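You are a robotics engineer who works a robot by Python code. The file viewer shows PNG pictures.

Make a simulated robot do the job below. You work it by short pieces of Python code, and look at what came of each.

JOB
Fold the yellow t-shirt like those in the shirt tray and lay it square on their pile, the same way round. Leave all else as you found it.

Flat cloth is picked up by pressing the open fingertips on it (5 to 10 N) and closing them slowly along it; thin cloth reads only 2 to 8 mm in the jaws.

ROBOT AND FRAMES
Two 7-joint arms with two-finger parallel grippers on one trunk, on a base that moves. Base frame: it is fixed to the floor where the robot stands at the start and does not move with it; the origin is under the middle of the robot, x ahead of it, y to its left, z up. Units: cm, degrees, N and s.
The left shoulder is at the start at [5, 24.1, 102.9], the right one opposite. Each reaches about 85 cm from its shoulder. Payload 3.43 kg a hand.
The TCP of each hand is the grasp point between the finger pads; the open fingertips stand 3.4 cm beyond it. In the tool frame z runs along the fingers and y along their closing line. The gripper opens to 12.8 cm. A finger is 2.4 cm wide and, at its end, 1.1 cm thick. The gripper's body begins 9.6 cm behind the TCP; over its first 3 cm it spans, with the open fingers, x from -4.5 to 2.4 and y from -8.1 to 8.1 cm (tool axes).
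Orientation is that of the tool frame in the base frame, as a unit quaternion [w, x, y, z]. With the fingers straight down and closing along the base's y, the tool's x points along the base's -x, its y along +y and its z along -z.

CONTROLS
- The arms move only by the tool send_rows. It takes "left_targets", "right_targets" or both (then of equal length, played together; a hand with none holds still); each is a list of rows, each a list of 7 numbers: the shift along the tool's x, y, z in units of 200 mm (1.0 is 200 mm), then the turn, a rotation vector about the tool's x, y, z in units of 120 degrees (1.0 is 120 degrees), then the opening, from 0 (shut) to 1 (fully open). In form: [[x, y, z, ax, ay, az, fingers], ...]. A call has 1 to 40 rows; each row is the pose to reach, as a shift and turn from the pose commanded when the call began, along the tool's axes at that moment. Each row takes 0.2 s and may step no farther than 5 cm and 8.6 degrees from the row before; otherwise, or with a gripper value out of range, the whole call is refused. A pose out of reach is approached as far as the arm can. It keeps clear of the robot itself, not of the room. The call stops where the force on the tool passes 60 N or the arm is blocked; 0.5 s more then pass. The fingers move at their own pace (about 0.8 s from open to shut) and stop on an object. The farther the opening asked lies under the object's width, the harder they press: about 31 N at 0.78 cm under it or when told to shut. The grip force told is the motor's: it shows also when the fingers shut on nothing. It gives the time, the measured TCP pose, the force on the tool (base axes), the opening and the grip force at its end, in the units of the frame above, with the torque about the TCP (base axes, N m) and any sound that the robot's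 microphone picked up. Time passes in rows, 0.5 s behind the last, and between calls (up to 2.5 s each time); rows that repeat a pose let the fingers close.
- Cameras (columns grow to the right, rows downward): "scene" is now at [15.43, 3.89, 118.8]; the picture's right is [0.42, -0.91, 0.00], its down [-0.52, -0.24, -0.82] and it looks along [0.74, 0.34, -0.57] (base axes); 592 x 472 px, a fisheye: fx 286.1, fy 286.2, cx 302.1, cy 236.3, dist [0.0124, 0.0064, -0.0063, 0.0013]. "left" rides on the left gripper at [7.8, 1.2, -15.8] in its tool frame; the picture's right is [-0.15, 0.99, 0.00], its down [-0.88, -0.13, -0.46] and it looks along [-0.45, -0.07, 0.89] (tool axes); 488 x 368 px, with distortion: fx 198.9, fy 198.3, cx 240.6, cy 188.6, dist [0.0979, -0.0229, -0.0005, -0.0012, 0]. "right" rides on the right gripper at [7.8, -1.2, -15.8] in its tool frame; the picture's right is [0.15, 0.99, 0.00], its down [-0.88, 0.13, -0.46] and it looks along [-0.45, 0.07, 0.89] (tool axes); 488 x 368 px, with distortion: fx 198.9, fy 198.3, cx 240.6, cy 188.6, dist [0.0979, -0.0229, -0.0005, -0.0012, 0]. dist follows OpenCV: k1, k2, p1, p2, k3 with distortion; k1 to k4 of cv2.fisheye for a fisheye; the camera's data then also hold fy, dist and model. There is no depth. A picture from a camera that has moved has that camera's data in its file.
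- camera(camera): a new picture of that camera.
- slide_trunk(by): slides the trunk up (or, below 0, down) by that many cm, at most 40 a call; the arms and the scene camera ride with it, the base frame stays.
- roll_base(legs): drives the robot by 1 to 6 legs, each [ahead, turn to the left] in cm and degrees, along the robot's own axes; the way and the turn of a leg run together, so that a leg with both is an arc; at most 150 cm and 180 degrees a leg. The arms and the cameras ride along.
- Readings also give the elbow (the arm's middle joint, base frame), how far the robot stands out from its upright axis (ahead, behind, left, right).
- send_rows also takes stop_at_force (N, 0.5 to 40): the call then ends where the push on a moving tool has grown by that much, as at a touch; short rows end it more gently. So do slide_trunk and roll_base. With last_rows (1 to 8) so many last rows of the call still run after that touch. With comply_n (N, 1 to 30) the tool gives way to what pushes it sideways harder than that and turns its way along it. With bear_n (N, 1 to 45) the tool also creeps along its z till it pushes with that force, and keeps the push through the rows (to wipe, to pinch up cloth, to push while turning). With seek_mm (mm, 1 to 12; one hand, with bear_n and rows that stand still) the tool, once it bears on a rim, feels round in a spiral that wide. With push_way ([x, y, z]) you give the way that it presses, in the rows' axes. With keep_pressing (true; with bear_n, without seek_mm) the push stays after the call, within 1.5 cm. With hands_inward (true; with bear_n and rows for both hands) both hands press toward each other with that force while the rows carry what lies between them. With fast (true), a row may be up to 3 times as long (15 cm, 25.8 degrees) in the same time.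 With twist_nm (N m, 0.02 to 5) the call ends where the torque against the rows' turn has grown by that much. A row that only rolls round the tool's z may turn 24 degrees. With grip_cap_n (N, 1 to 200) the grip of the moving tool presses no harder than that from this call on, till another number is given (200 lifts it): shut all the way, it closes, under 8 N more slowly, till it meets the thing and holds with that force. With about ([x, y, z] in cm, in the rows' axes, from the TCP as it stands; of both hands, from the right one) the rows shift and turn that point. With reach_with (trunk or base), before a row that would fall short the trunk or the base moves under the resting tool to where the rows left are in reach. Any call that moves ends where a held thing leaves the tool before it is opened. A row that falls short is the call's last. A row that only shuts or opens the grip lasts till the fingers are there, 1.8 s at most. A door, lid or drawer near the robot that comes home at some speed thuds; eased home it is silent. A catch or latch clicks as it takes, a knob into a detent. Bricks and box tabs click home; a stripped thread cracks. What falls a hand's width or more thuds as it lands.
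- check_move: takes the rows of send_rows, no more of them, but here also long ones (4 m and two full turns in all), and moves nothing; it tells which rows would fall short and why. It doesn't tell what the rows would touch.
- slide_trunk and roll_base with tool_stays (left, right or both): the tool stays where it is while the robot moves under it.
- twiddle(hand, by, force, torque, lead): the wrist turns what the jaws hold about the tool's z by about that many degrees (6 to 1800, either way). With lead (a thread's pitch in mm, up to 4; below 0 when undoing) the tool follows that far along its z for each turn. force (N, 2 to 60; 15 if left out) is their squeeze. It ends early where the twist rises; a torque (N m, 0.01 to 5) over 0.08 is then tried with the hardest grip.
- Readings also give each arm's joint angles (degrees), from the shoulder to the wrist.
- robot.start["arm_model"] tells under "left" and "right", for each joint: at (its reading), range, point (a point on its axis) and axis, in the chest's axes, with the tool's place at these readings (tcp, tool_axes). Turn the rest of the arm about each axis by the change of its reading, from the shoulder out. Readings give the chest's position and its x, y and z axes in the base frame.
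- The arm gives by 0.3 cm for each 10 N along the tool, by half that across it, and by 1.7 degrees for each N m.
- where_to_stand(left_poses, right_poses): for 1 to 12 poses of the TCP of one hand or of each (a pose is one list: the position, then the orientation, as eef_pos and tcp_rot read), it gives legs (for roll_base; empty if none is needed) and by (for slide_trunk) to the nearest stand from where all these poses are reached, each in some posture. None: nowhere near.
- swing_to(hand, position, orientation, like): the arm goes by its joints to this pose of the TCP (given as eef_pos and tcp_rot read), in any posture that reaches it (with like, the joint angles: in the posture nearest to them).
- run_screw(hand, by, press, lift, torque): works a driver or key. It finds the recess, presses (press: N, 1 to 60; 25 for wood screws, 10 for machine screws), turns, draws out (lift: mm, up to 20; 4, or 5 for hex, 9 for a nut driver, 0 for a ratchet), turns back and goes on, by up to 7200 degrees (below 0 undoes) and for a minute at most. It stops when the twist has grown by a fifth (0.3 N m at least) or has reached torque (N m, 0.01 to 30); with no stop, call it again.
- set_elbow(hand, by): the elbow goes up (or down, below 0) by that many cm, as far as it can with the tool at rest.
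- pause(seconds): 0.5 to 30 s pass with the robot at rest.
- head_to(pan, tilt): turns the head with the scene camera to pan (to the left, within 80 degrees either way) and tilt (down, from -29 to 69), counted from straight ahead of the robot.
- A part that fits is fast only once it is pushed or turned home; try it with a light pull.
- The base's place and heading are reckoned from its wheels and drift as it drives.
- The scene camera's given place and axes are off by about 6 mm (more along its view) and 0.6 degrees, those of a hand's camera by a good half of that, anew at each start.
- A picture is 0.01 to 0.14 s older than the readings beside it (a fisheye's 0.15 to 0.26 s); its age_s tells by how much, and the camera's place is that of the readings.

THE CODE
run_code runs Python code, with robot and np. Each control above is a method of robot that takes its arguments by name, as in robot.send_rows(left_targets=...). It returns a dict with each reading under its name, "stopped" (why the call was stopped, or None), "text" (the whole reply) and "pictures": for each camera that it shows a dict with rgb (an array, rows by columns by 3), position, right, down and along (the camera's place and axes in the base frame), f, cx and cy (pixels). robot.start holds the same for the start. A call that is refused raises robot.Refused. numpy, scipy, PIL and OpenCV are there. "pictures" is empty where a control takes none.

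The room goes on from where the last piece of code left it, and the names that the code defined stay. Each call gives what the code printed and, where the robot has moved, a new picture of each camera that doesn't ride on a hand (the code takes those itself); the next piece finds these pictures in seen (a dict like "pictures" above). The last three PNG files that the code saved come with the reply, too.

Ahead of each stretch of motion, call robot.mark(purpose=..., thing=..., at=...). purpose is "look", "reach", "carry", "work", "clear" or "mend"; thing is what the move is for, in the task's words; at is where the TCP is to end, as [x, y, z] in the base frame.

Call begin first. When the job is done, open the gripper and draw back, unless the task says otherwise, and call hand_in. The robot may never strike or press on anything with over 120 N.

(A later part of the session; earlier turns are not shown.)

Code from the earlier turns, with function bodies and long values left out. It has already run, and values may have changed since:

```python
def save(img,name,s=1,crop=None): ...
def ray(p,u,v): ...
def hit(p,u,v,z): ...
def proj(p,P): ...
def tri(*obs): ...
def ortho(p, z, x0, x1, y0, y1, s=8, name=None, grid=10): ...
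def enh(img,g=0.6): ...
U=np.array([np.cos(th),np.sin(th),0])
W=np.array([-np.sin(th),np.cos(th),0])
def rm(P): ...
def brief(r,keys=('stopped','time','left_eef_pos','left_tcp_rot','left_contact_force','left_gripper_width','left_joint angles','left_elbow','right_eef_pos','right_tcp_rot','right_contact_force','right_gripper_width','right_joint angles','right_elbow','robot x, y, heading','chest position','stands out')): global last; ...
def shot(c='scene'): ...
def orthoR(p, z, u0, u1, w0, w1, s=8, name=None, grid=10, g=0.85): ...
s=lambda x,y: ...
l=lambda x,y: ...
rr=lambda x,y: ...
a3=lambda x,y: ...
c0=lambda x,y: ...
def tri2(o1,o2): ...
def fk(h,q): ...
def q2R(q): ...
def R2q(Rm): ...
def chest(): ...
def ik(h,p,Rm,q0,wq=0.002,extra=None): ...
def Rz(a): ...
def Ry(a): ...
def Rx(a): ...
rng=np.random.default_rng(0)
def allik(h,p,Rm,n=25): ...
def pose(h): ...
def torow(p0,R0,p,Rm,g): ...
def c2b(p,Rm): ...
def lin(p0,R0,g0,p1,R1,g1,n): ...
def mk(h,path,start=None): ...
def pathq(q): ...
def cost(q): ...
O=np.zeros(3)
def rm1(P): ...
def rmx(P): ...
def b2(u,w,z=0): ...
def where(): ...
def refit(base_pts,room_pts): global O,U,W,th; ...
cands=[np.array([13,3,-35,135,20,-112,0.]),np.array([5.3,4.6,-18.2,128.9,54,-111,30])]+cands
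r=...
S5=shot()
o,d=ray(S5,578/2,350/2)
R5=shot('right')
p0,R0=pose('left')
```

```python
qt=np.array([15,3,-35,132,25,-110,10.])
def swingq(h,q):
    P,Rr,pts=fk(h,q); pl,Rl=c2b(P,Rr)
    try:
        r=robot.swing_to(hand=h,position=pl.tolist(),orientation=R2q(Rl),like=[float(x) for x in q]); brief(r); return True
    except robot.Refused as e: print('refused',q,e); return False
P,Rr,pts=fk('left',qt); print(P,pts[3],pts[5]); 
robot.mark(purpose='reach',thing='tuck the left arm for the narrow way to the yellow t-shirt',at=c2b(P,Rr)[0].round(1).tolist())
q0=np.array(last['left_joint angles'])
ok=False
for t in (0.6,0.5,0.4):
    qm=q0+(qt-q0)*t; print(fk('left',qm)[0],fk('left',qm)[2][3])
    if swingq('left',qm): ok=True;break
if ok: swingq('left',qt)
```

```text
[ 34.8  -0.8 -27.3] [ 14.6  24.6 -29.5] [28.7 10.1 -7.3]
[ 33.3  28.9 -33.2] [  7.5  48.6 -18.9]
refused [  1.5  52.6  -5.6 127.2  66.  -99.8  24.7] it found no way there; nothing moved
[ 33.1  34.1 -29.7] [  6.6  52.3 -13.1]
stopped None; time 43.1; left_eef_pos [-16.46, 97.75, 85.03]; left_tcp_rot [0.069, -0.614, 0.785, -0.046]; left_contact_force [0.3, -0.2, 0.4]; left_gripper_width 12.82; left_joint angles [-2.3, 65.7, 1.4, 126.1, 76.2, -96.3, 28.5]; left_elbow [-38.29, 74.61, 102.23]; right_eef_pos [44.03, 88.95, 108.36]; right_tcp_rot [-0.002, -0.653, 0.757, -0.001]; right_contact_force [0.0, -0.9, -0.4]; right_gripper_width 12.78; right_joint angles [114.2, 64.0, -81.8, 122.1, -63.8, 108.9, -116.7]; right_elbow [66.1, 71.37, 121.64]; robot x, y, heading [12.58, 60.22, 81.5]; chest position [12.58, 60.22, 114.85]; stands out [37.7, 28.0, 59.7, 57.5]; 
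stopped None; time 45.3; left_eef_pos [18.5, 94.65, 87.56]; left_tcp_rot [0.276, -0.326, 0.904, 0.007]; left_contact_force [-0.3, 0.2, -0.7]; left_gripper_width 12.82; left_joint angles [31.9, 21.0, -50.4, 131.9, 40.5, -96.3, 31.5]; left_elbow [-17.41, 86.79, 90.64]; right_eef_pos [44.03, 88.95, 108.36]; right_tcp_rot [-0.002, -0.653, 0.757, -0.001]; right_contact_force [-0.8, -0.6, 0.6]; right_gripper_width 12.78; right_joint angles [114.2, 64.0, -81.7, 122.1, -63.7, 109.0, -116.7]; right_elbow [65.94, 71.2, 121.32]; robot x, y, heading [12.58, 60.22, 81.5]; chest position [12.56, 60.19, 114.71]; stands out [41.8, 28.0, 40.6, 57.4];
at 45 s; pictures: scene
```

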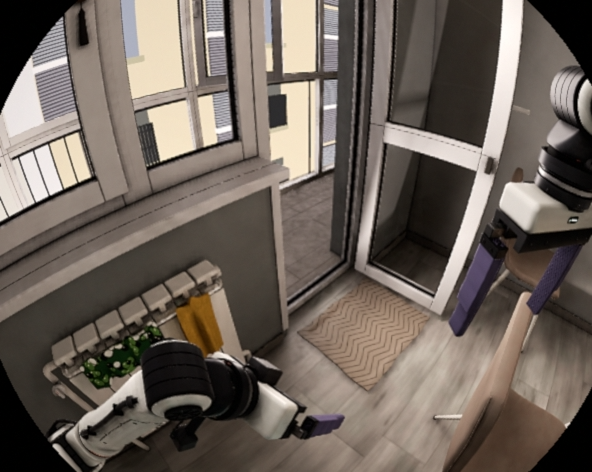

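```python
r=robot.set_elbow(hand='left',by=-6); brief(r)
```

```text
stopped None; time 46.6; left_eef_pos [18.46, 94.62, 87.52]; left_tcp_rot [0.276, -0.326, 0.904, 0.005]; left_contact_force [-0.3, -0.4, 0.0]; left_gripper_width 12.82; left_joint angles [12.5, -1.1, -32.3, 132.0, 21.6, -112.1, 5.1]; left_elbow [-7.63, 76.79, 84.8]; right_eef_pos [44.03, 88.96, 108.36]; right_tcp_rot [-0.002, -0.653, 0.757, -0.001]; right_contact_force [-0.6, 0.3, -0.6]; right_gripper_width 12.78; right_joint angles [114.3, 63.9, -81.7, 122.0, -63.6, 109.1, -116.6]; right_elbow [65.96, 71.42, 121.13]; robot x, y, heading [12.58, 60.22, 81.5]; chest position [12.67, 60.18, 114.7]; stands out [41.7, 28.0, 29.9, 57.4];
at 47 s; pictures: scene
```

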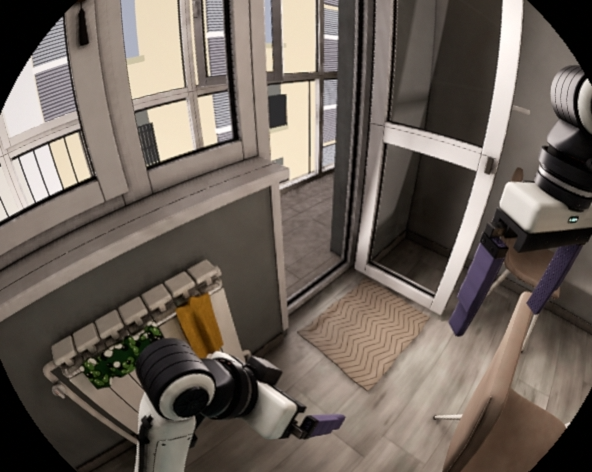

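```python
robot.mark(purpose='reach',thing='yellow t-shirt (drive round by the balcony door)',at=b2(145,48,108))
print(where())
r=robot.roll_base(legs=[[22,0],[39.3,-50],[24,0]]); brief(r); print(where())
S6=shot(); R6=shot('right'); save(enh(S6['rgb'],0.8),'a.png',2); save(enh(R6['rgb'],0.8),'r.png',2)
```

```text
(34.6, 42.0, 50.0)
stopped None; time 52.1; left_eef_pos [87.58, 145.29, 87.62]; left_tcp_rot [0.252, 0.087, 0.957, -0.112]; left_contact_force [0.5, -0.4, 0.1]; left_gripper_width 12.82; left_joint angles [12.6, -1.0, -32.5, 132.0, 21.5, -112.0, 5.3]; left_elbow [57.3, 153.81, 84.36]; right_eef_pos [99.9, 122.11, 108.39]; right_tcp_rot [-0.003, -0.273, 0.962, 0.0]; right_contact_force [-0.3, -0.6, 0.0]; right_gripper_width 12.78; right_joint angles [114.2, 63.9, -81.6, 121.9, -63.7, 109.1, -116.6]; right_elbow [100.19, 93.92, 121.11]; robot x, y, heading [57.22, 127.83, 31.6]; chest position [57.52, 127.58, 114.73]; stands out [41.7, 28.0, 29.9, 57.4]; 
(108.0, 76.4, 0.1)
at 52 s; pictures: scene, a.png, r.png
```

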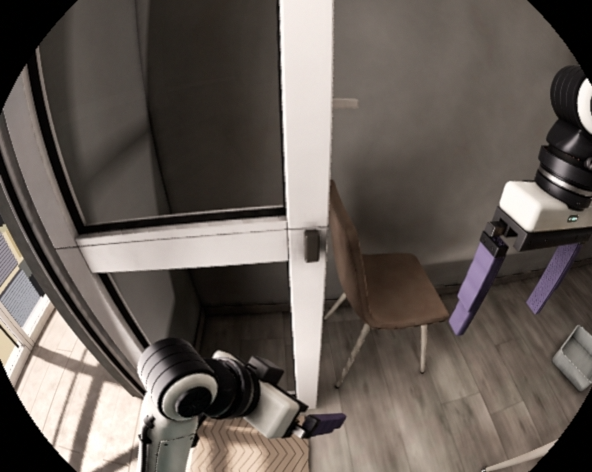

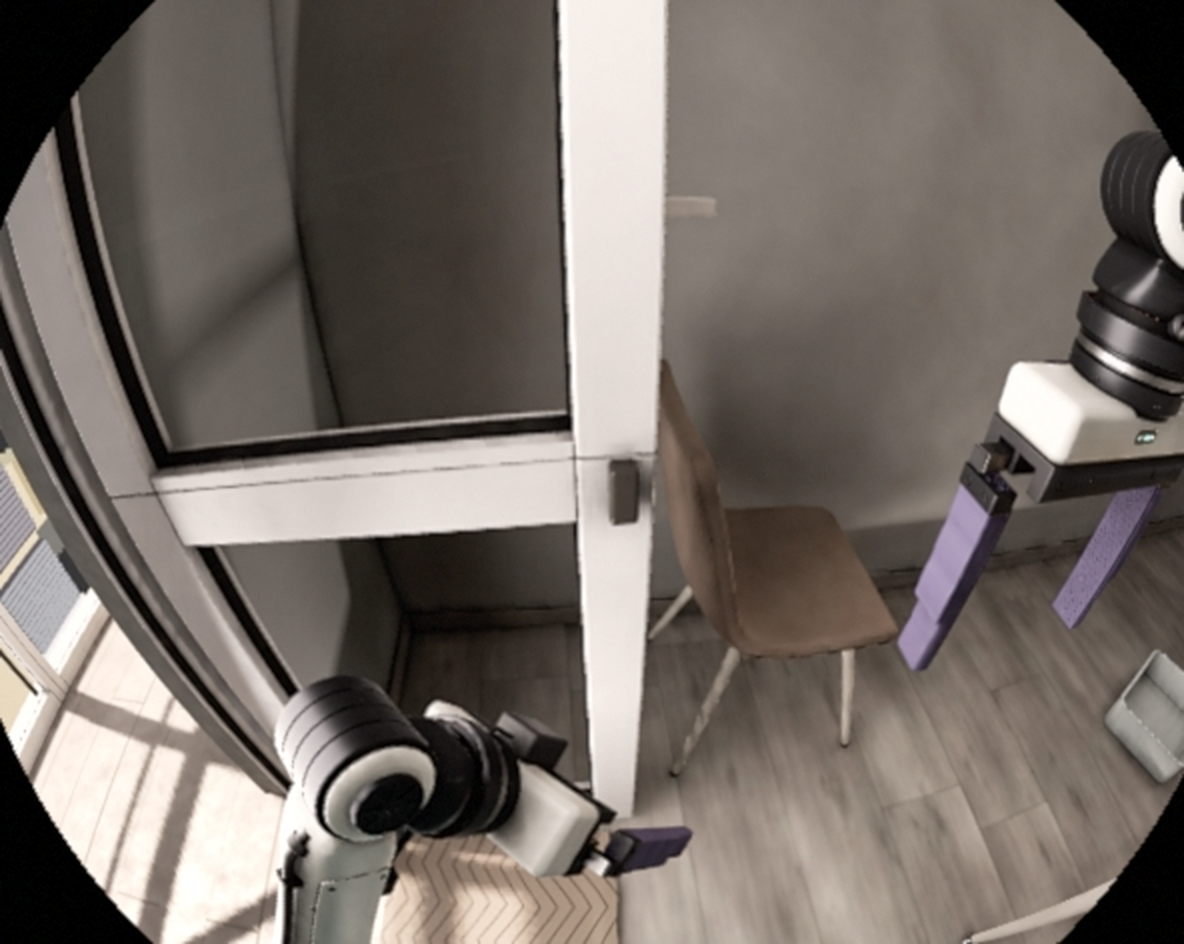

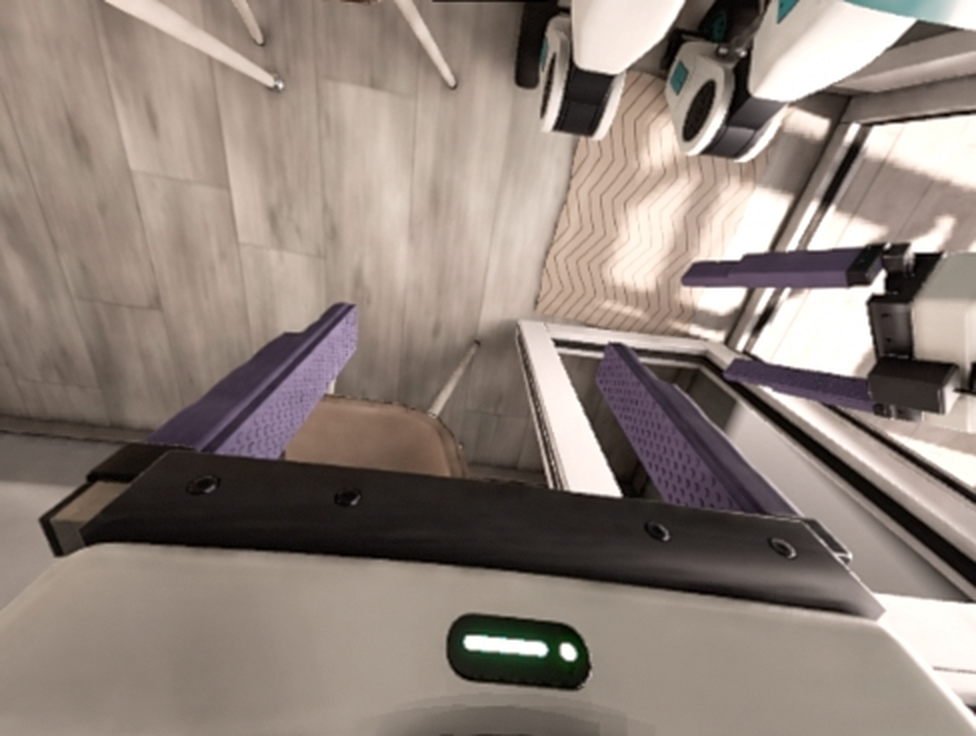

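```python
for n,(p,x,y) in dict(door=(S6,634,815),doorR=(R6,517,320),leg4a=(S6,674,774),leg4aR=(R6,477,343),leg4b=(S6,844,745),tleg=(S6,968,941),tlegR=(R6,278,86),cleg=(R6,453,86),cleg2=(R6,260,43),tub=(S6,1108,718),tub2=(S6,1162,780)).items():
    print(n,rm1(hit(p,x/2,y/2,0)))
print('seat4',rm1(hit(S6,895/2,637/2,45)),rm1(hit(S6,740/2,655/2,45)))
X,e=tri((S6,623/2,460/2),(S5,978/2,315/2));print('pull',rm1(X),e)
X,e=tri((S6,716/2,207/2),(S5,1058/2,222/2));print('handle',rm1(X),e)
X,e=tri((S6,656/2,453/2),(S5,400+395/4,60+398/4));print('edge',rm1(X),e)
def simpath(start,legs,step=1.0):
    u,w,h=start;out=[(u,w,h)]
    for s_,t in legs:
        n=max(2,int(max(abs(s_),abs(t))/step))
        for i in range(n):
            hm=np.radians(h+t/n/2);u+=s_/n*np.cos(hm);w+=s_/n*np.sin(hm);h+=t/n;out.append((u,w,h))
    return np.array(out)
parts=dict(wheelR=[(x,-20,3.5) for x in(-12,-4,5)],wheelL=[(x,20,3.5) for x in(-12,-4,5)],hipR=[(0,-16,8),(8,-14,8)],hipL=[(0,16,8),(8,14,8)],rear=[(-20,-9,8),(-20,9,8)],sh=[(5,24,6),(13,23,7)],wrist=[(29,10,7)],hand=[(39,3,4),(39,-6,3)])
def clear(path,obs):
    res={}
    for on,(ou,ow,names) in obs.items():
        m=(1e9,)
        for pn in names or parts:
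            for x,y,rad in parts[pn]:
                h=np.radians(path[:,2]); d=np.hypot(path[:,0]+x*np.cos(h)-y*np.sin(h)-ou,path[:,1]+x*np.sin(h)+y*np.cos(h)-ow)-rad
                if d.min()<m[0]: m=(round(d.min(),1),pn,path[d.argmin()].round(0).tolist())
        res[on]=m
    return res
low=['wheelR','wheelL','hipR','hipL','rear']
obs=dict(chair=(115,44,low+['hand']),cleg=(117,38,low),door=(175,66,None),pull=(172,70,None),door2=(175,80,None),tab=(126,-4,low),tab2=(130,-14,low),leg4=(186,7,low),seat4=(186,0,low))
for legs in ([[9,0],[45,-80],[40,0]],[[7,0],[47,-80],[40,0]],[[6,0],[46,-78],[40,0]],[[9,0],[43,-80],[40,0]]):
    pa=simpath(where(),legs); print(legs,pa[-1]); print(clear(pa,obs))
```

```text
door [173.4  64.4   0. ]
doorR [173.5  66.4   0. ]
leg4a [183.1  53.6   0. ]
leg4aR [183.4  54.7   0. ]
leg4b [183.6   8.6   0. ]
tleg [124.   -5.3   0. ]
tlegR [124.3  -3.    0. ]
cleg [116.9  39.    0. ]
cleg2 [116.9  -6.1   0. ]
tub [165.8 -84.3   0. ]
tub2 [138.  -92.1   0. ]
seat4 [184.1  11.8  45. ] [185.3  44.9  45. ]
pull [168.1  69.9 101.3] [0.04, 0.04]
handle [181.7  59.1 123.1] [0.88, 0.88]
edge [169.5  66.2 101.3] [0.51, 0.51]
[[9, 0], [45, -80], [40, 0]] [155.8  10.5 -79.9]
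{'chair': (np.float64(8.4), 'hipR', [115.0, 76.0, 0.0]), 'cleg': (np.float64(9.4), 'hipR', [150.0, 44.0, -80.0]), 'door': (np.float64(-1.8), 'sh', [144.0, 62.0, -56.0]), 'pull': (np.float64(-3.0), 'sh', [142.0, 64.0, -52.0]), 'door2': (np.float64(4.4), 'sh', [140.0, 67.0, -45.0]), 'tab': (np.float64(9.0), 'wheelR', [156.0, 10.0, -80.0]), 'tab2': (np.float64(11.5), 'hipR', [156.0, 10.0, -80.0]), 'leg4': (np.float64(6.3), 'wheelL', [156.0, 10.0, -80.0]), 'seat4': (np.float64(7.8), 'hipL', [156.0, 10.0, -80.0])}
[[7, 0], [47, -80], [40, 0]] [155.2   9.3 -79.9]
{'chair': (np.float64(8.4), 'hipR', [115.0, 76.0, 0.0]), 'cleg': (np.float64(8.6), 'hipR', [149.0, 44.0, -80.0]), 'door': (np.float64(-0.8), 'sh', [143.0, 62.0, -56.0]), 'pull': (np.float64(-2.0), 'sh', [142.0, 64.0, -52.0]), 'door2': (np.float64(5.4), 'sh', [139.0, 67.0, -45.0]), 'tab': (np.float64(8.0), 'wheelR', [155.0, 9.0, -80.0]), 'tab2': (np.float64(10.2), 'hipR', [155.0, 9.0, -80.0]), 'leg4': (np.float64(6.8), 'wheelL', [155.0, 9.0, -80.0]), 'seat4': (np.float64(8.1), 'hipL', [155.0, 9.0, -80.0])}
[[6, 0], [46, -78], [40, 0]] [155.5  10.6 -77.9]
{'chair': (np.float64(8.1), 'hipR', [133.0, 71.0, -34.0]), 'cleg': (np.float64(7.9), 'hipR', [148.0, 45.0, -78.0]), 'door': (np.float64(0.0), 'sh', [142.0, 62.0, -56.0]), 'pull': (np.float64(-1.2), 'sh', [141.0, 63.0, -52.0]), 'door2': (np.float64(6.2), 'sh', [138.0, 66.0, -46.0]), 'tab': (np.float64(8.8), 'wheelR', [155.0, 11.0, -78.0]), 'tab2': (np.float64(11.3), 'hipR', [155.0, 11.0, -78.0]), 'leg4': (np.float64(6.8), 'wheelL', [155.0, 11.0, -78.0]), 'seat4': (np.float64(8.2), 'hipL', [155.0, 11.0, -78.0])}
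[[9, 0], [43, -80], [40, 0]] [154.4  11.6 -79.9]
{'chair': (np.float64(8.4), 'hipR', [115.0, 76.0, 0.0]), 'cleg': (np.float64(8.2), 'hipR', [149.0, 44.0, -80.0]), 'door': (np.float64(-0.9), 'sh', [143.0, 62.0, -57.0]), 'pull': (np.float64(-2.2), 'sh', [142.0, 64.0, -53.0]), 'door2': (np.float64(5.0), 'sh', [139.0, 67.0, -46.0]), 'tab': (np.float64(8.5), 'wheelR', [154.0, 12.0, -80.0]), 'tab2': (np.float64(11.5), 'hipR', [154.0, 12.0, -80.0]), 'leg4': (np.float64(8.0), 'wheelL', [154.0, 12.0, -80.0]), 'seat4': (np.float64(9.6), 'hipL', [154.0, 12.0, -80.0])}
at 52 s; pictures: none, as the robot has not moved
```

```python
L6=shot('left'); save(enh(L6['rgb'],0.7),'l.png',2); print({k:v for k,v in L6.items() if k in('position','along')})
for z in (50,60,70,80): print(z,rm1(hit(R6,572/2,5/2,z))-np.array([*where()[:2],0]),rm1(hit(R6,577/2,62/2,z))-np.array([*where()[:2],0]))
print('wheel',rm1(hit(R6,516/2,70/2,10))-np.array([*where()[:2],0]))
X,e=tri((S5,1048/2,587/2),(R5,135/2,378/2)); print('chair top',rm1(X),e)
X,e=tri((S5,1038/2,600/2),(R5,155/2,380/2)); print('chair top',rm1(X),e)
print([rm1(hit(R5,x/2,y/2,z)) for x,y,z in [(150,382,84),(113,355,84),(250,335,85),(420,200,84),(217,240,46),(90,272,0),(467,154,0)]])
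```

```text
{'position': array([ 74. , 151.2,  96.9]), 'along': array([ 0.8, -0.3, -0.5])}
50 [  4.8 -18.6  50. ] [ 10.4 -16.3  50. ]
60 [  7.6 -19.9  60. ] [ 12.4 -17.9  60. ]
70 [ 10.4 -21.2  70. ] [ 14.5 -19.5  70. ]
80 [ 13.2 -22.5  80. ] [ 16.5 -21.1  80. ]
wheel [  5.4 -23.   10. ]
chair top [110.9  42.   87.3] [0.09, 0.09]
chair top [111.4  42.6  84.9] [0.66, 0.66]
[array([113.6,  43. ,  84. ]), array([114. ,  39.1,  84. ]), array([100.1,  44.4,  85. ]), array([78.2, 42.9, 84. ]), array([118.9,  29.2,  46. ]), array([183.5,   9.4,   0. ]), array([73.3, 38.7,  0. ])]
at 52 s; pictures: l.png
```

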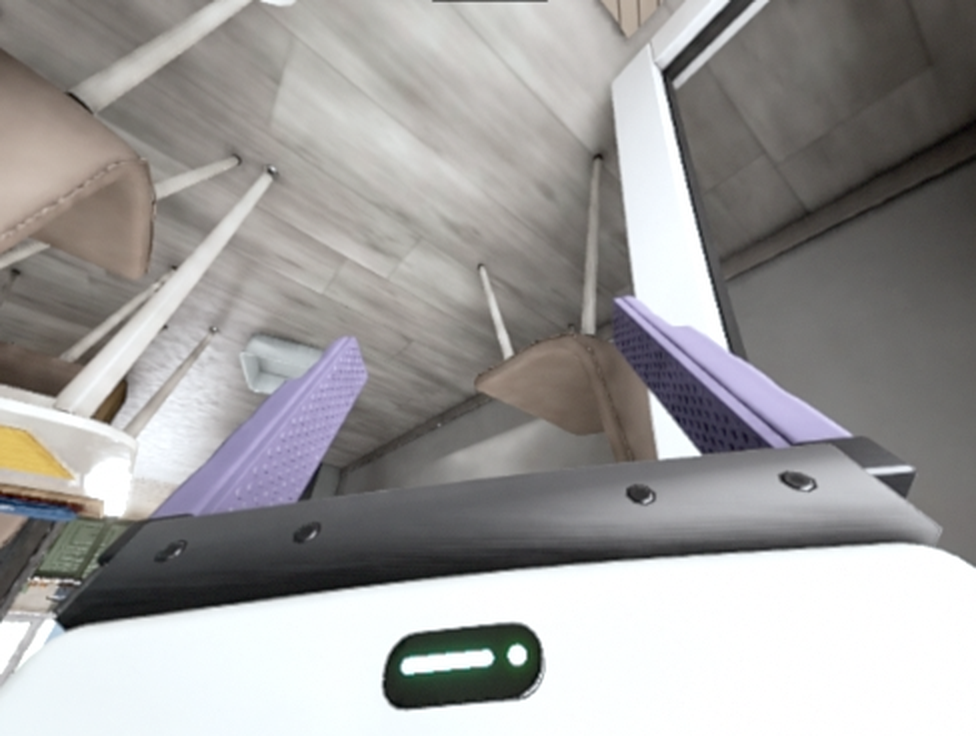

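```python
parts['hipR']=[(0,-14.5,8),(6,-13,8)]; parts['hipL']=[(0,14.5,8),(6,13,8)]; parts['sh']=[(5,24,6),(13,23,6.5)]
obs=dict(chair=(113.5,43,low+['hand']),chair2=(105,44.5,low),seat=(119,29,low),cleg=(118,39.5,low),door=(170.5,65.5,None),pull=(168,70,None),door2=(171,80,None),tab=(126,-4,low),tab2=(129,-14,low),leg4=(183,8,low),seat4=(183,30,low),leg4a=(183,54,low))
def mc(x):
    legs=[[x[0],x[1]],[x[2],x[3]],[x[4],x[5]]]; pa=simpath(where(),legs,2.0); c=clear(pa,obs)
    return -min(v[0] for v in c.values())+0.1*abs(pa[-1,0]-153)+0.1*abs(pa[-1,1]-10)+0.05*abs(pa[-1,2]+87)
best=None
for k in range(250):
    x=(np.array([4,-5,42,-72,42,-8]) if best is None else best[1])+rng.normal(size=6)*np.array([2,4,3,4,2,3])*(1 if k<120 else 0.4)
    v=mc(x)
    if best is None or v<best[0]: best=(v,x)
x=best[1];legs=[[x[0],x[1]],[x[2],x[3]],[x[4],x[5]]];pa=simpath(where(),legs);print(np.array(legs),pa[-1]);print(clear(pa,obs))
```

```text
[[  2.4 -15.8]
 [ 47.5 -55.4]
 [ 36.   -9. ]] [152.5   9.8 -80.1]
{'chair': (np.float64(4.2), 'wheelR', [138.0, 55.0, -57.0]), 'chair2': (np.float64(8.3), 'wheelR', [125.0, 69.0, -35.0]), 'seat': (np.float64(4.8), 'wheelR', [144.0, 43.0, -72.0]), 'cleg': (np.float64(2.4), 'wheelR', [144.0, 44.0, -71.0]), 'door': (np.float64(2.3), 'sh', [136.0, 58.0, -53.0]), 'pull': (np.float64(2.2), 'sh', [135.0, 60.0, -50.0]), 'door2': (np.float64(10.1), 'sh', [132.0, 64.0, -45.0]), 'tab': (np.float64(5.9), 'wheelR', [153.0, 10.0, -80.0]), 'tab2': (np.float64(11.5), 'hipR', [153.0, 10.0, -80.0]), 'leg4': (np.float64(6.4), 'wheelL', [153.0, 10.0, -80.0]), 'seat4': (np.float64(10.1), 'wheelL', [152.0, 12.0, -80.0]), 'leg4a': (np.float64(16.5), 'wheelL', [148.0, 31.0, -75.0])}
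at 52 s; pictures: none, as the robot has not moved
```

```python
r=robot.roll_base(legs=[[2.4,-15.8],[20,-23.3]]); brief(r); print(where(), simpath((108,76.4,0.1),[[2.4,-15.8],[20,-23.3]])[-1])
S7=shot(); R7=shot('right'); L7=shot('left'); save(enh(S7['rgb'],0.8),'a.png',2); save(enh(R7['rgb'],0.8),'r.png',2)
```

```text
stopped None; time 54.9; left_eef_pos [114.78, 124.48, 87.53]; left_tcp_rot [0.199, 0.404, 0.872, -0.19]; left_contact_force [0.6, -0.8, 0.1]; left_gripper_width 12.82; left_joint angles [12.6, -0.9, -32.5, 132.0, 21.6, -112.0, 5.3]; left_elbow [96.55, 150.58, 84.58]; right_eef_pos [109.34, 99.11, 108.32]; right_tcp_rot [-0.001, 0.068, 0.998, 0.001]; right_contact_force [0.0, -0.1, -0.4]; right_gripper_width 12.78; right_joint angles [114.1, 63.8, -81.5, 121.9, -63.7, 109.1, -116.5]; right_elbow [92.0, 76.84, 121.4]; robot x, y, heading [80.53, 129.77, -7.8]; chest position [80.22, 130.09, 114.75]; stands out [41.8, 28.0, 29.9, 57.4]; 
(128.9, 65.9, -39.3) [128.   66.9 -39. ]
at 55 s; pictures: scene, a.png, r.png
```

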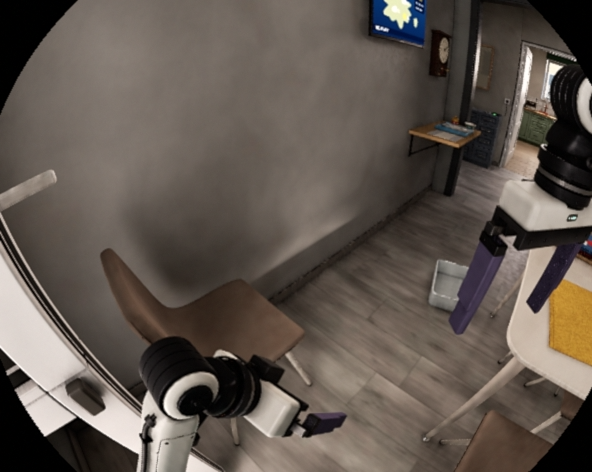

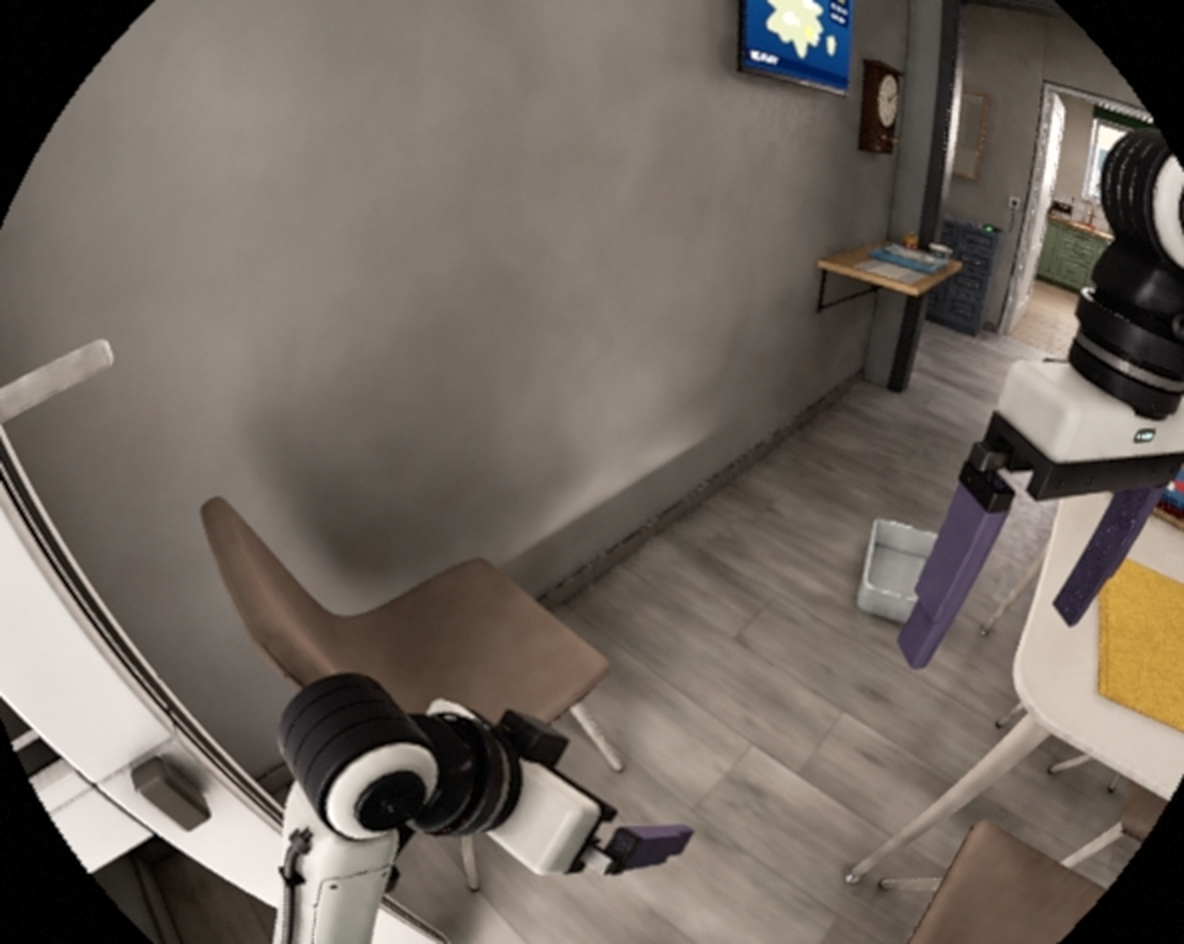

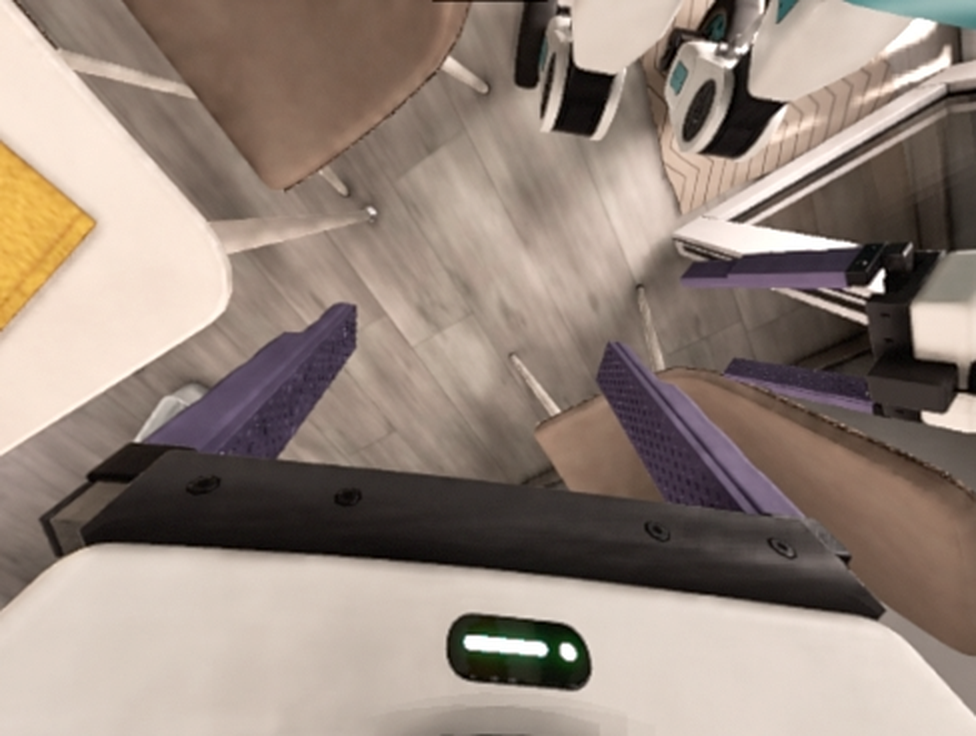

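```python
for n,(p,x,y) in dict(doorR=(R7,676,235),doorR2=(R7,683,255),leg4a=(S7,473,888),leg4aR=(R7,641,287),leg4b=(S7,618,769),leg4bR=(R7,513,356),tleg=(S7,851,879),tlegR=(R7,372,213),cleg=(R7,485,90),cleg2=(R7,345,194),tub=(S7,860,607)).items():
    print(n,rm1(hit(p,x/2,y/2,0)))
print('pull',rm1(hit(S7,133/2,778/2,101.3)),rm1(hit(S7,152/2,757/2,101.3)),'edge',rm1(hit(S7,170/2,735/2,101.3)),rm1(hit(S7,192/2,715/2,101.3)))
X,e=tri((S6,623/2,460/2),(S7,135/2,772/2));print('pull',rm1(X),e)
X,e=tri((S6,656/2,453/2),(S7,170/2,735/2));print('edge',rm1(X),e)
print('table',[rm1(hit(R7,x/2,y/2,75)) for x,y in [(230,290),(205,222),(100,100),(200,330),(10,448),(95,224)]])
```

```text
doorR [174.2  68.5   0. ]
doorR2 [180.8  68.5   0. ]
leg4a [182.3  54.5   0. ]
leg4aR [183.4  54.9   0. ]
leg4b [183.1   9.8   0. ]
leg4bR [183.6  10.    0. ]
tleg [123.  -4.   0.]
tlegR [124.1  -3.2   0. ]
cleg [116.7  38.5   0. ]
cleg2 [116.7  -6.6   0. ]
tub [164.6 -81.    0. ]
pull [167.6  70.3 101.3] [168.3  68.4 101.3] edge [169.3  66.7 101.3] [169.9  64.6 101.3]
pull [167.8  70.  101.4] [0.0, 0.0]
edge [169.3  66.7 101.1] [0.08, 0.08]
table [array([126.6,  -3.9,  75. ]), array([120. ,  -0.4,  75. ]), array([107.8,  -0.1,  75. ]), array([128.5, -10.9,  75. ]), array([128.3, -45.8,  75. ]), array([114.6, -10.5,  75. ])]
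at 55 s; pictures: none, as the robot has not moved
```

```python
obs=dict(chair=(113.5,43,low+['hand']),seat=(119,29,low),cleg=(117.5,39,low),door=(169.3,66.5,None),pull=(167.7,68.8,None),door2=(171,80,None),tab=(126.6,-4,low),tab2=(129,-14,low),leg4=(183,9,low),seat4=(183,30,low),leg4a=(182,54,low))
def mc(x):
    legs=[[x[0],x[1]],[x[2],x[3]],[x[4],x[5]]]; pa=simpath(where(),legs,1.5); c=clear(pa,obs)
    return -min(v[0] for v in c.values())+0.1*abs(pa[-1,0]-153)+0.05*abs(pa[-1,1]-5)+0.05*abs(pa[-1,2]+87)
best=None
for k in range(400):
    x=(np.array([8,-12,20,-22,38,-12]) if best is None else best[1])+rng.normal(size=6)*np.array([2,3,3,3,2,3])*(1 if k<150 else 0.4)
    v=mc(x)
    if best is None or v<best[0]: best=(v,x)
x=best[1];legs=[[x[0],x[1]],[x[2],x[3]],[x[4],x[5]]];pa=simpath(where(),legs);print(np.array(legs),pa[-1]);print(clear(pa,obs))
```

```text
[[  5.6 -11.9]
 [ 24.7 -16.3]
 [ 36.4 -19.3]] [153.4   5.5 -86.8]
{'chair': (np.float64(3.5), 'wheelR', [138.0, 54.0, -57.0]), 'seat': (np.float64(5.5), 'wheelR', [148.0, 35.0, -71.0]), 'cleg': (np.float64(2.4), 'wheelR', [142.0, 47.0, -63.0]), 'door': (np.float64(2.6), 'sh', [135.0, 59.0, -54.0]), 'pull': (np.float64(2.4), 'sh', [134.0, 60.0, -53.0]), 'door2': (np.float64(10.6), 'sh', [131.0, 64.0, -45.0]), 'tab': (np.float64(4.4), 'wheelR', [153.0, 6.0, -87.0]), 'tab2': (np.float64(9.4), 'hipR', [153.0, 6.0, -87.0]), 'leg4': (np.float64(6.2), 'wheelL', [153.0, 12.0, -84.0]), 'seat4': (np.float64(8.7), 'wheelL', [153.0, 13.0, -83.0]), 'leg4a': (np.float64(14.8), 'wheelL', [149.0, 30.0, -73.0])}
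at 55 s; pictures: none, as the robot has not moved
```

```python
r=robot.roll_base(legs=[[5.6,-11.9],[24.7,-16.3],[36.4,-19.3]]); brief(r); print(where())
S8=shot(); R8=shot('right'); save(enh(S8['rgb'],0.8),'a.png',2); save(enh(R8['rgb'],0.8),'r.png',2)
```

```text
stopped stopped in leg 2: the robot was blocked (base on something outside, right, 0.04 m up); the commanded pose is now the measured one; time 61.1; left_eef_pos [118.51, 116.71, 87.53]; left_tcp_rot [0.18, 0.488, 0.829, -0.207]; left_contact_force [0.0, 0.7, 0.5]; left_gripper_width 12.82; left_joint angles [12.6, -0.9, -32.5, 132.0, 21.6, -112.0, 5.3]; left_elbow [105.47, 145.71, 85.0]; right_eef_pos [108.26, 92.82, 108.39]; right_tcp_rot [-0.001, 0.166, 0.986, 0.001]; right_contact_force [-0.6, -0.4, 0.1]; right_gripper_width 12.78; right_joint angles [114.1, 63.8, -81.5, 121.9, -63.7, 109.1, -116.6]; right_elbow [86.87, 74.23, 121.42]; robot x, y, heading [85.84, 129.08, -19.1]; chest position [85.69, 128.76, 114.69]; stands out [41.7, 28.0, 29.9, 57.4]; 
>> ['stops so far: 1', 'stopped in leg 2: the robot was blocked (base on something outside, right, 0.04 m up); the commanded pose is now the measured one']
(133.1, 62.5, -50.6)
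at 61 s; pictures: scene, a.png, r.png
```

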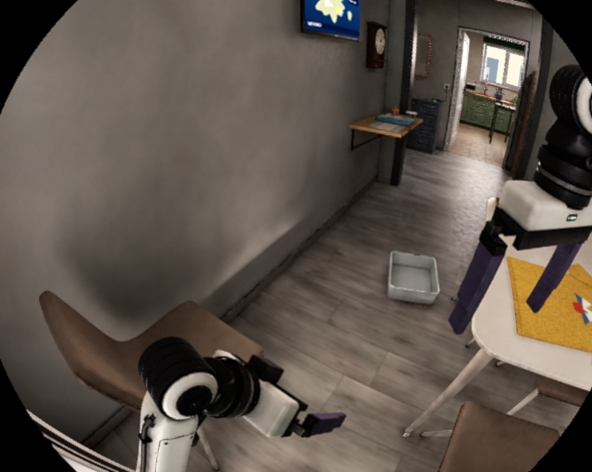

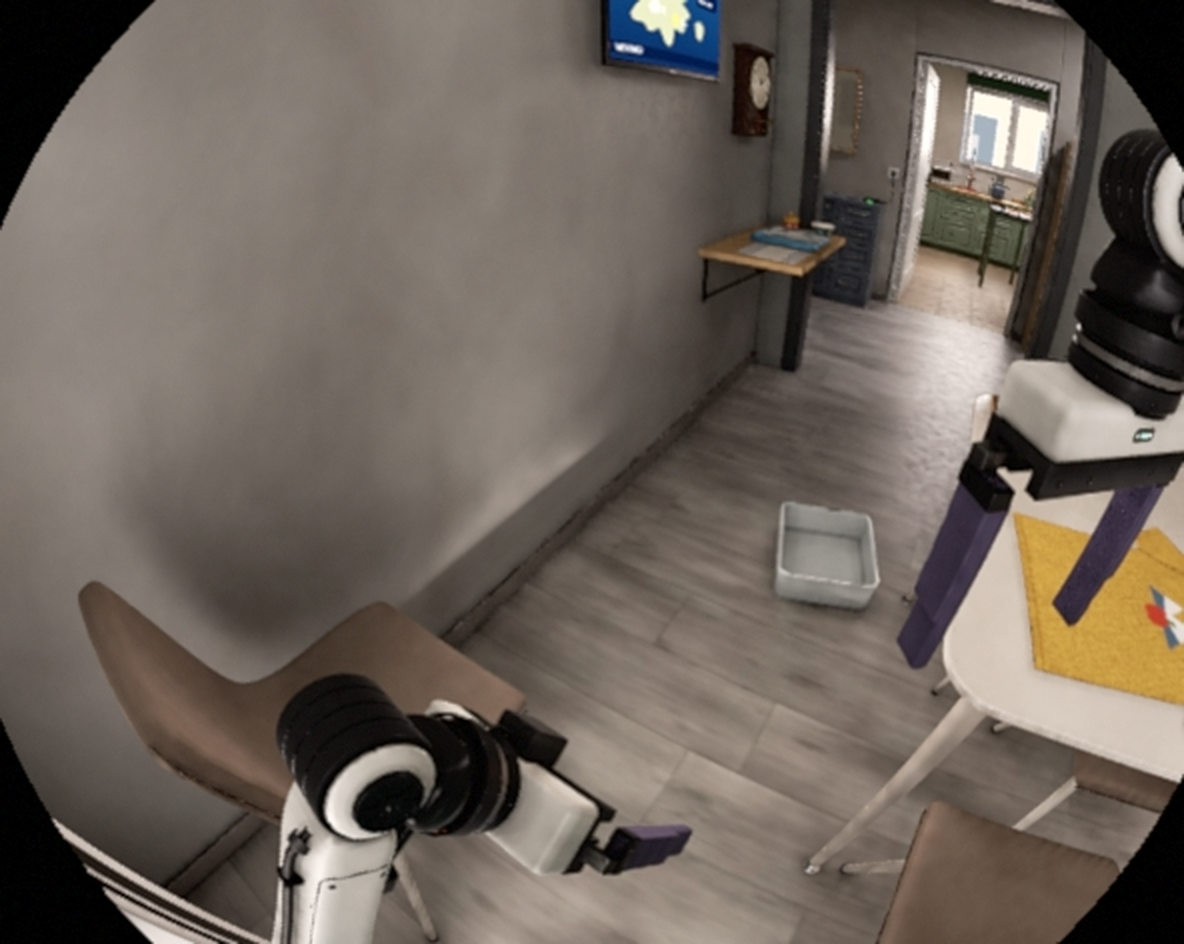

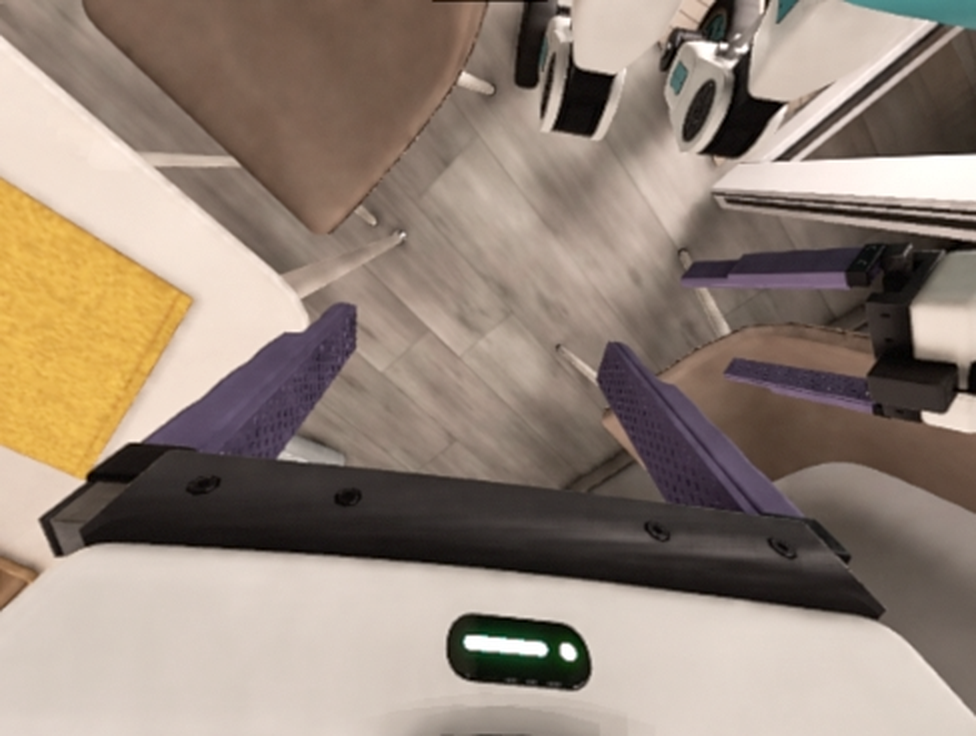

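```python
save(enh(R8['rgb'],0.8),'a.png',6,(200,0,400,140))
save(enh(R8['rgb'],0.8),'b.png',8,(340,50,488,140))
L8=shot('left'); save(enh(L8['rgb'],0.8),'l.png',2)
for n,(p,x,y) in dict(cleg=(R8,491,90),cleg7=(R7,485,90),cleg2=(R8,375,221),tleg=(R8,402,236),tlegS=(S8,812,870),cleg2S=(S8,846,869),leg4a=(R8,682,254),leg4b=(R8,559,349)).items():
    print(n,rm1(hit(p,x/2,y/2,0.5)))
```

```text
cleg [116.6  38.7   0.5]
cleg7 [116.7  38.4   0.5]
cleg2 [116.6  -5.6   0.5]
tleg [124.4  -2.8   0.5]
tlegS [122.9  -3.4   0.5]
cleg2S [115.6  -7.    0.5]
leg4a [183.7  54.4   0.5]
leg4b [183.8   9.7   0.5]
at 61 s; pictures: a.png, b.png, l.png
```

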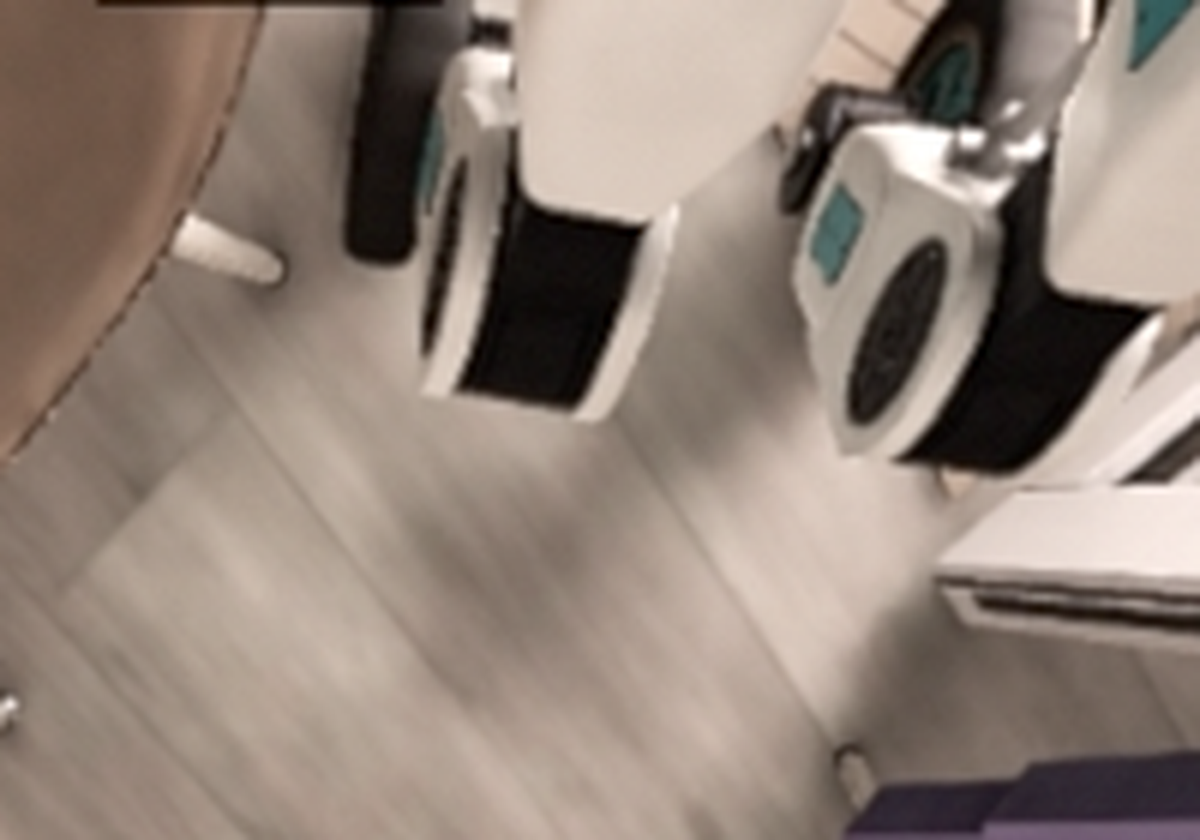

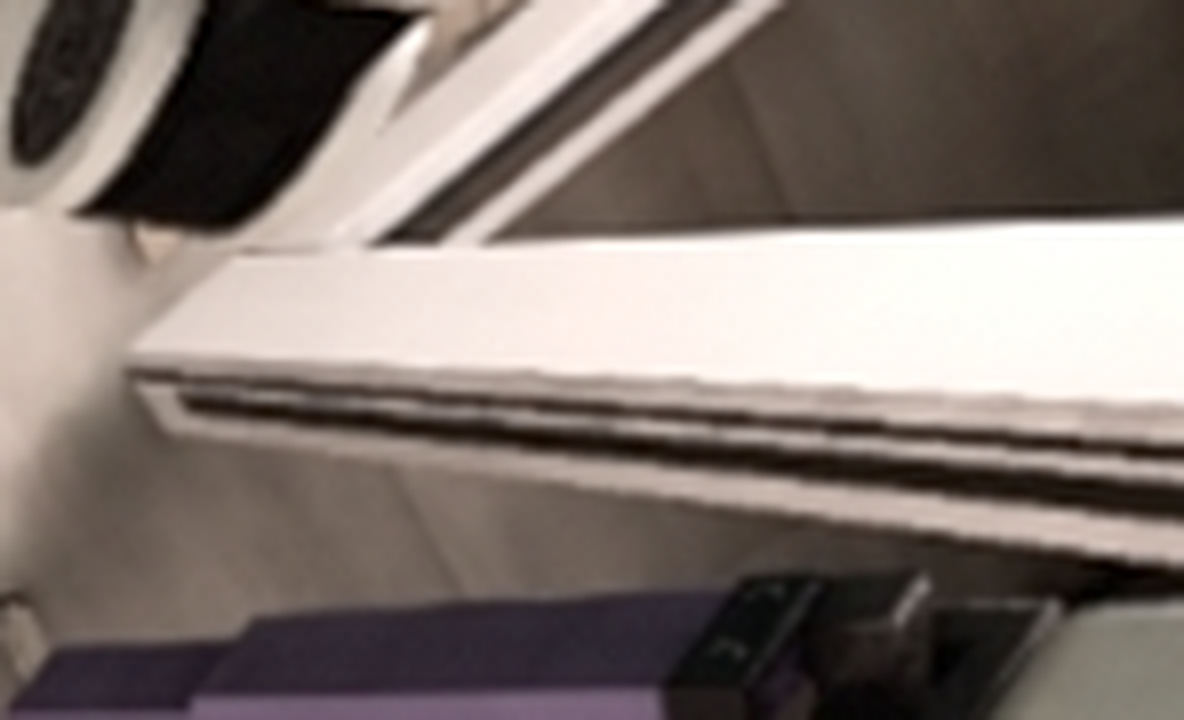

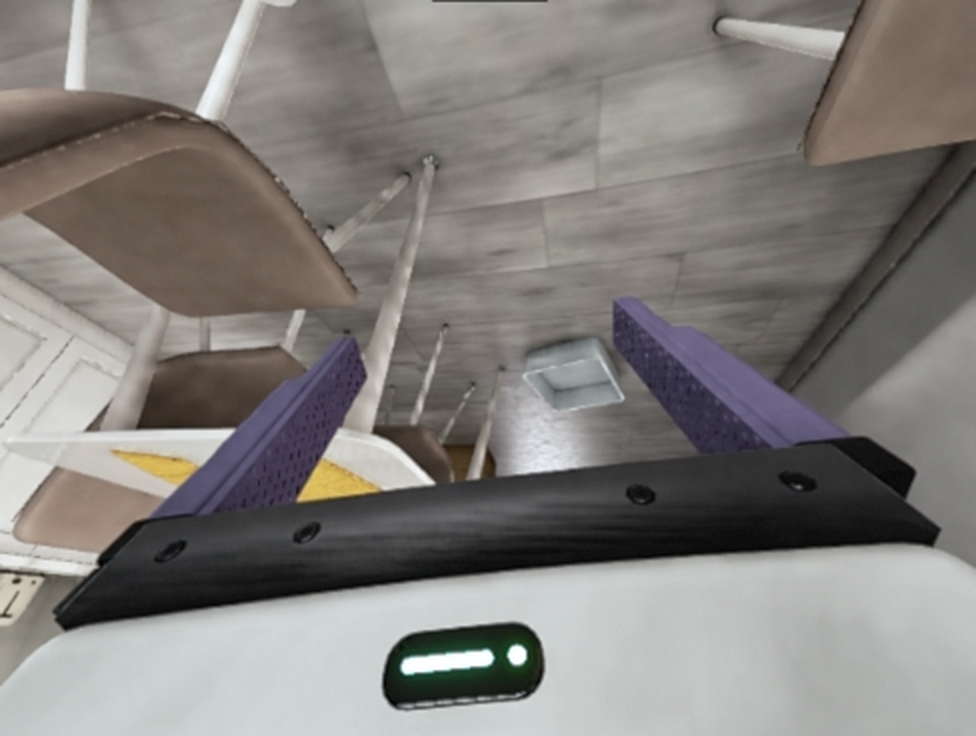

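```python
X,e=tri((R6,517/2,320/2),(R7,674/2,236/2),(R8,340+130/8,50+355/8)); print('door corner',rm1(X),e)
X,e=tri((R7,683/2,255/2),(R8,340+172/8,50+432/8)); print('door back',rm1(X),e)
X,e=tri((R6,453/2,86/2),(R7,485/2,90/2),(R8,200+272/6,268/6)); print('leg',rm1(X),e)
for z in (2,4,6): print(z,rm1(hit(R8,340+130/8,50+355/8,z)),rm1(hit(R8,340+172/8,50+432/8,z)),rm1(hit(R8,340+135/8,50+378/8,z)))
o=(R8,340+1180/8,50+405/8); o2=(R6,620/2,495/2); print('edge line',tri2(o,(R6,555/2,480/2)),tri2(o,(R7,860/2,252/2)), tri2(o,(S6,656/2,453/2)))
print(where(), np.array(last['chest position']), last['robot x, y, heading'])
P,Rr,pts=fk('left',last['left_joint angles']);print(pts)
```

```text
door corner [170.3  64.9  10.2] [0.13, 0.38, 0.26]
door back [183.1  70.6  -6.2] [0.15, 0.15]
leg [116.4  38.9  -2.7] [0.21, 0.17, 0.28]
2 [173.2  68.    2. ] [179.5  67.8   2. ] [174.7  67.6   2. ]
4 [172.4  67.3   4. ] [178.7  67.1   4. ] [173.9  66.9   4. ]
6 [171.7  66.6   6. ] [177.8  66.4   6. ] [173.2  66.2   6. ]
edge line [168.1  63.5  71.8] [128.9  26.6 122.3] [171.1  66.3  68. ]
(133.1, 62.5, -50.6) [ 85.7 128.8 114.7] [85.84, 129.08, -19.1]
[[  5.   17.7   0. ]
 [  5.   24.1   0. ]
 [  7.   24.   -9.1]
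 [ 13.4  22.6 -29.9]
 [ 19.3  18.1 -23.4]
 [ 28.8  10.2  -7.2]
 [ 30.2   7.6 -11.8]]
at 61 s; pictures: none, as the robot has not moved
```

```python
parts['disk']=[(0,0,28)]; parts['sh']=[(5,24.1,5.8),(13.4,22.6,7.2)]; parts['ua']=[(10,23.2,5.6),(13.4,22.6,6)]
obs=dict(cleg=(116.6+0.35,38.6+0.2,['disk']),cleg2=(117,-6,['disk']),door=(169.8,65.6,['sh','disk','wrist','rear']),pull=(167.8,69,['ua']),tleg=(125,-3.5,['disk']),leg4=(183,9.7,['disk']),leg4a=(183,54.4,['disk']))
def mc(x,show=False):
    legs=x.reshape(-1,2); pa=simpath(where(),legs,0.7); c=clear2(pa,obs)
    return -min(c['cleg'],c['door'],c['pull'])+0.05*abs(pa[-1,0]-149.5)+0.02*abs(pa[-1,1]-32)+0.02*abs(pa[-1,2]+72)
def clear2(path,obs,skip=3):
    res={};path=path[skip:]; h=np.radians(path[:,2])
    for on,(ou,ow,names) in obs.items():
        res[on]=min((np.hypot(path[:,0]+x*np.cos(h)-y*np.sin(h)-ou,path[:,1]+x*np.sin(h)+y*np.cos(h)-ow)-rad).min() for pn in names for x,y,rad in parts[pn])
    return res
best=None
for k in range(2500):
    x=(np.array([4,2,8,-8,22,-14.]) if best is None else best[1])+rng.normal(size=6)*np.array([1,2,1.5,2,2,2])*(1 if k<800 else 0.3)
    if x[0]<0: continue
    v=mc(x)
    if best is None or v<best[0]: best=(v,x)
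x=best[1];pa=simpath(where(),x.reshape(-1,2),0.7);print(x.reshape(-1,2),pa[-1]);print(clear(pa,obs))
print('tleg-leg4',np.hypot(183.7-124.2,9.7+3))
```

```text
[[  0.    9.2]
 [  8.5 -11.9]
 [ 23.1 -18.8]] [149.5  35.8 -72.1]
{'cleg': (np.float64(0.0), 'disk', [140.0, 55.0, -54.0]), 'cleg2': (np.float64(24.9), 'disk', [149.0, 36.0, -72.0]), 'door': (np.float64(0.0), 'sh', [138.0, 58.0, -50.0]), 'pull': (np.float64(1.2), 'ua', [136.0, 59.0, -47.0]), 'tleg': (np.float64(18.3), 'disk', [149.0, 36.0, -72.0]), 'leg4': (np.float64(14.5), 'disk', [149.0, 36.0, -72.0]), 'leg4a': (np.float64(9.9), 'disk', [148.0, 40.0, -68.0])}
tleg-leg4 60.84028270808739
at 61 s; pictures: none, as the robot has not moved
```

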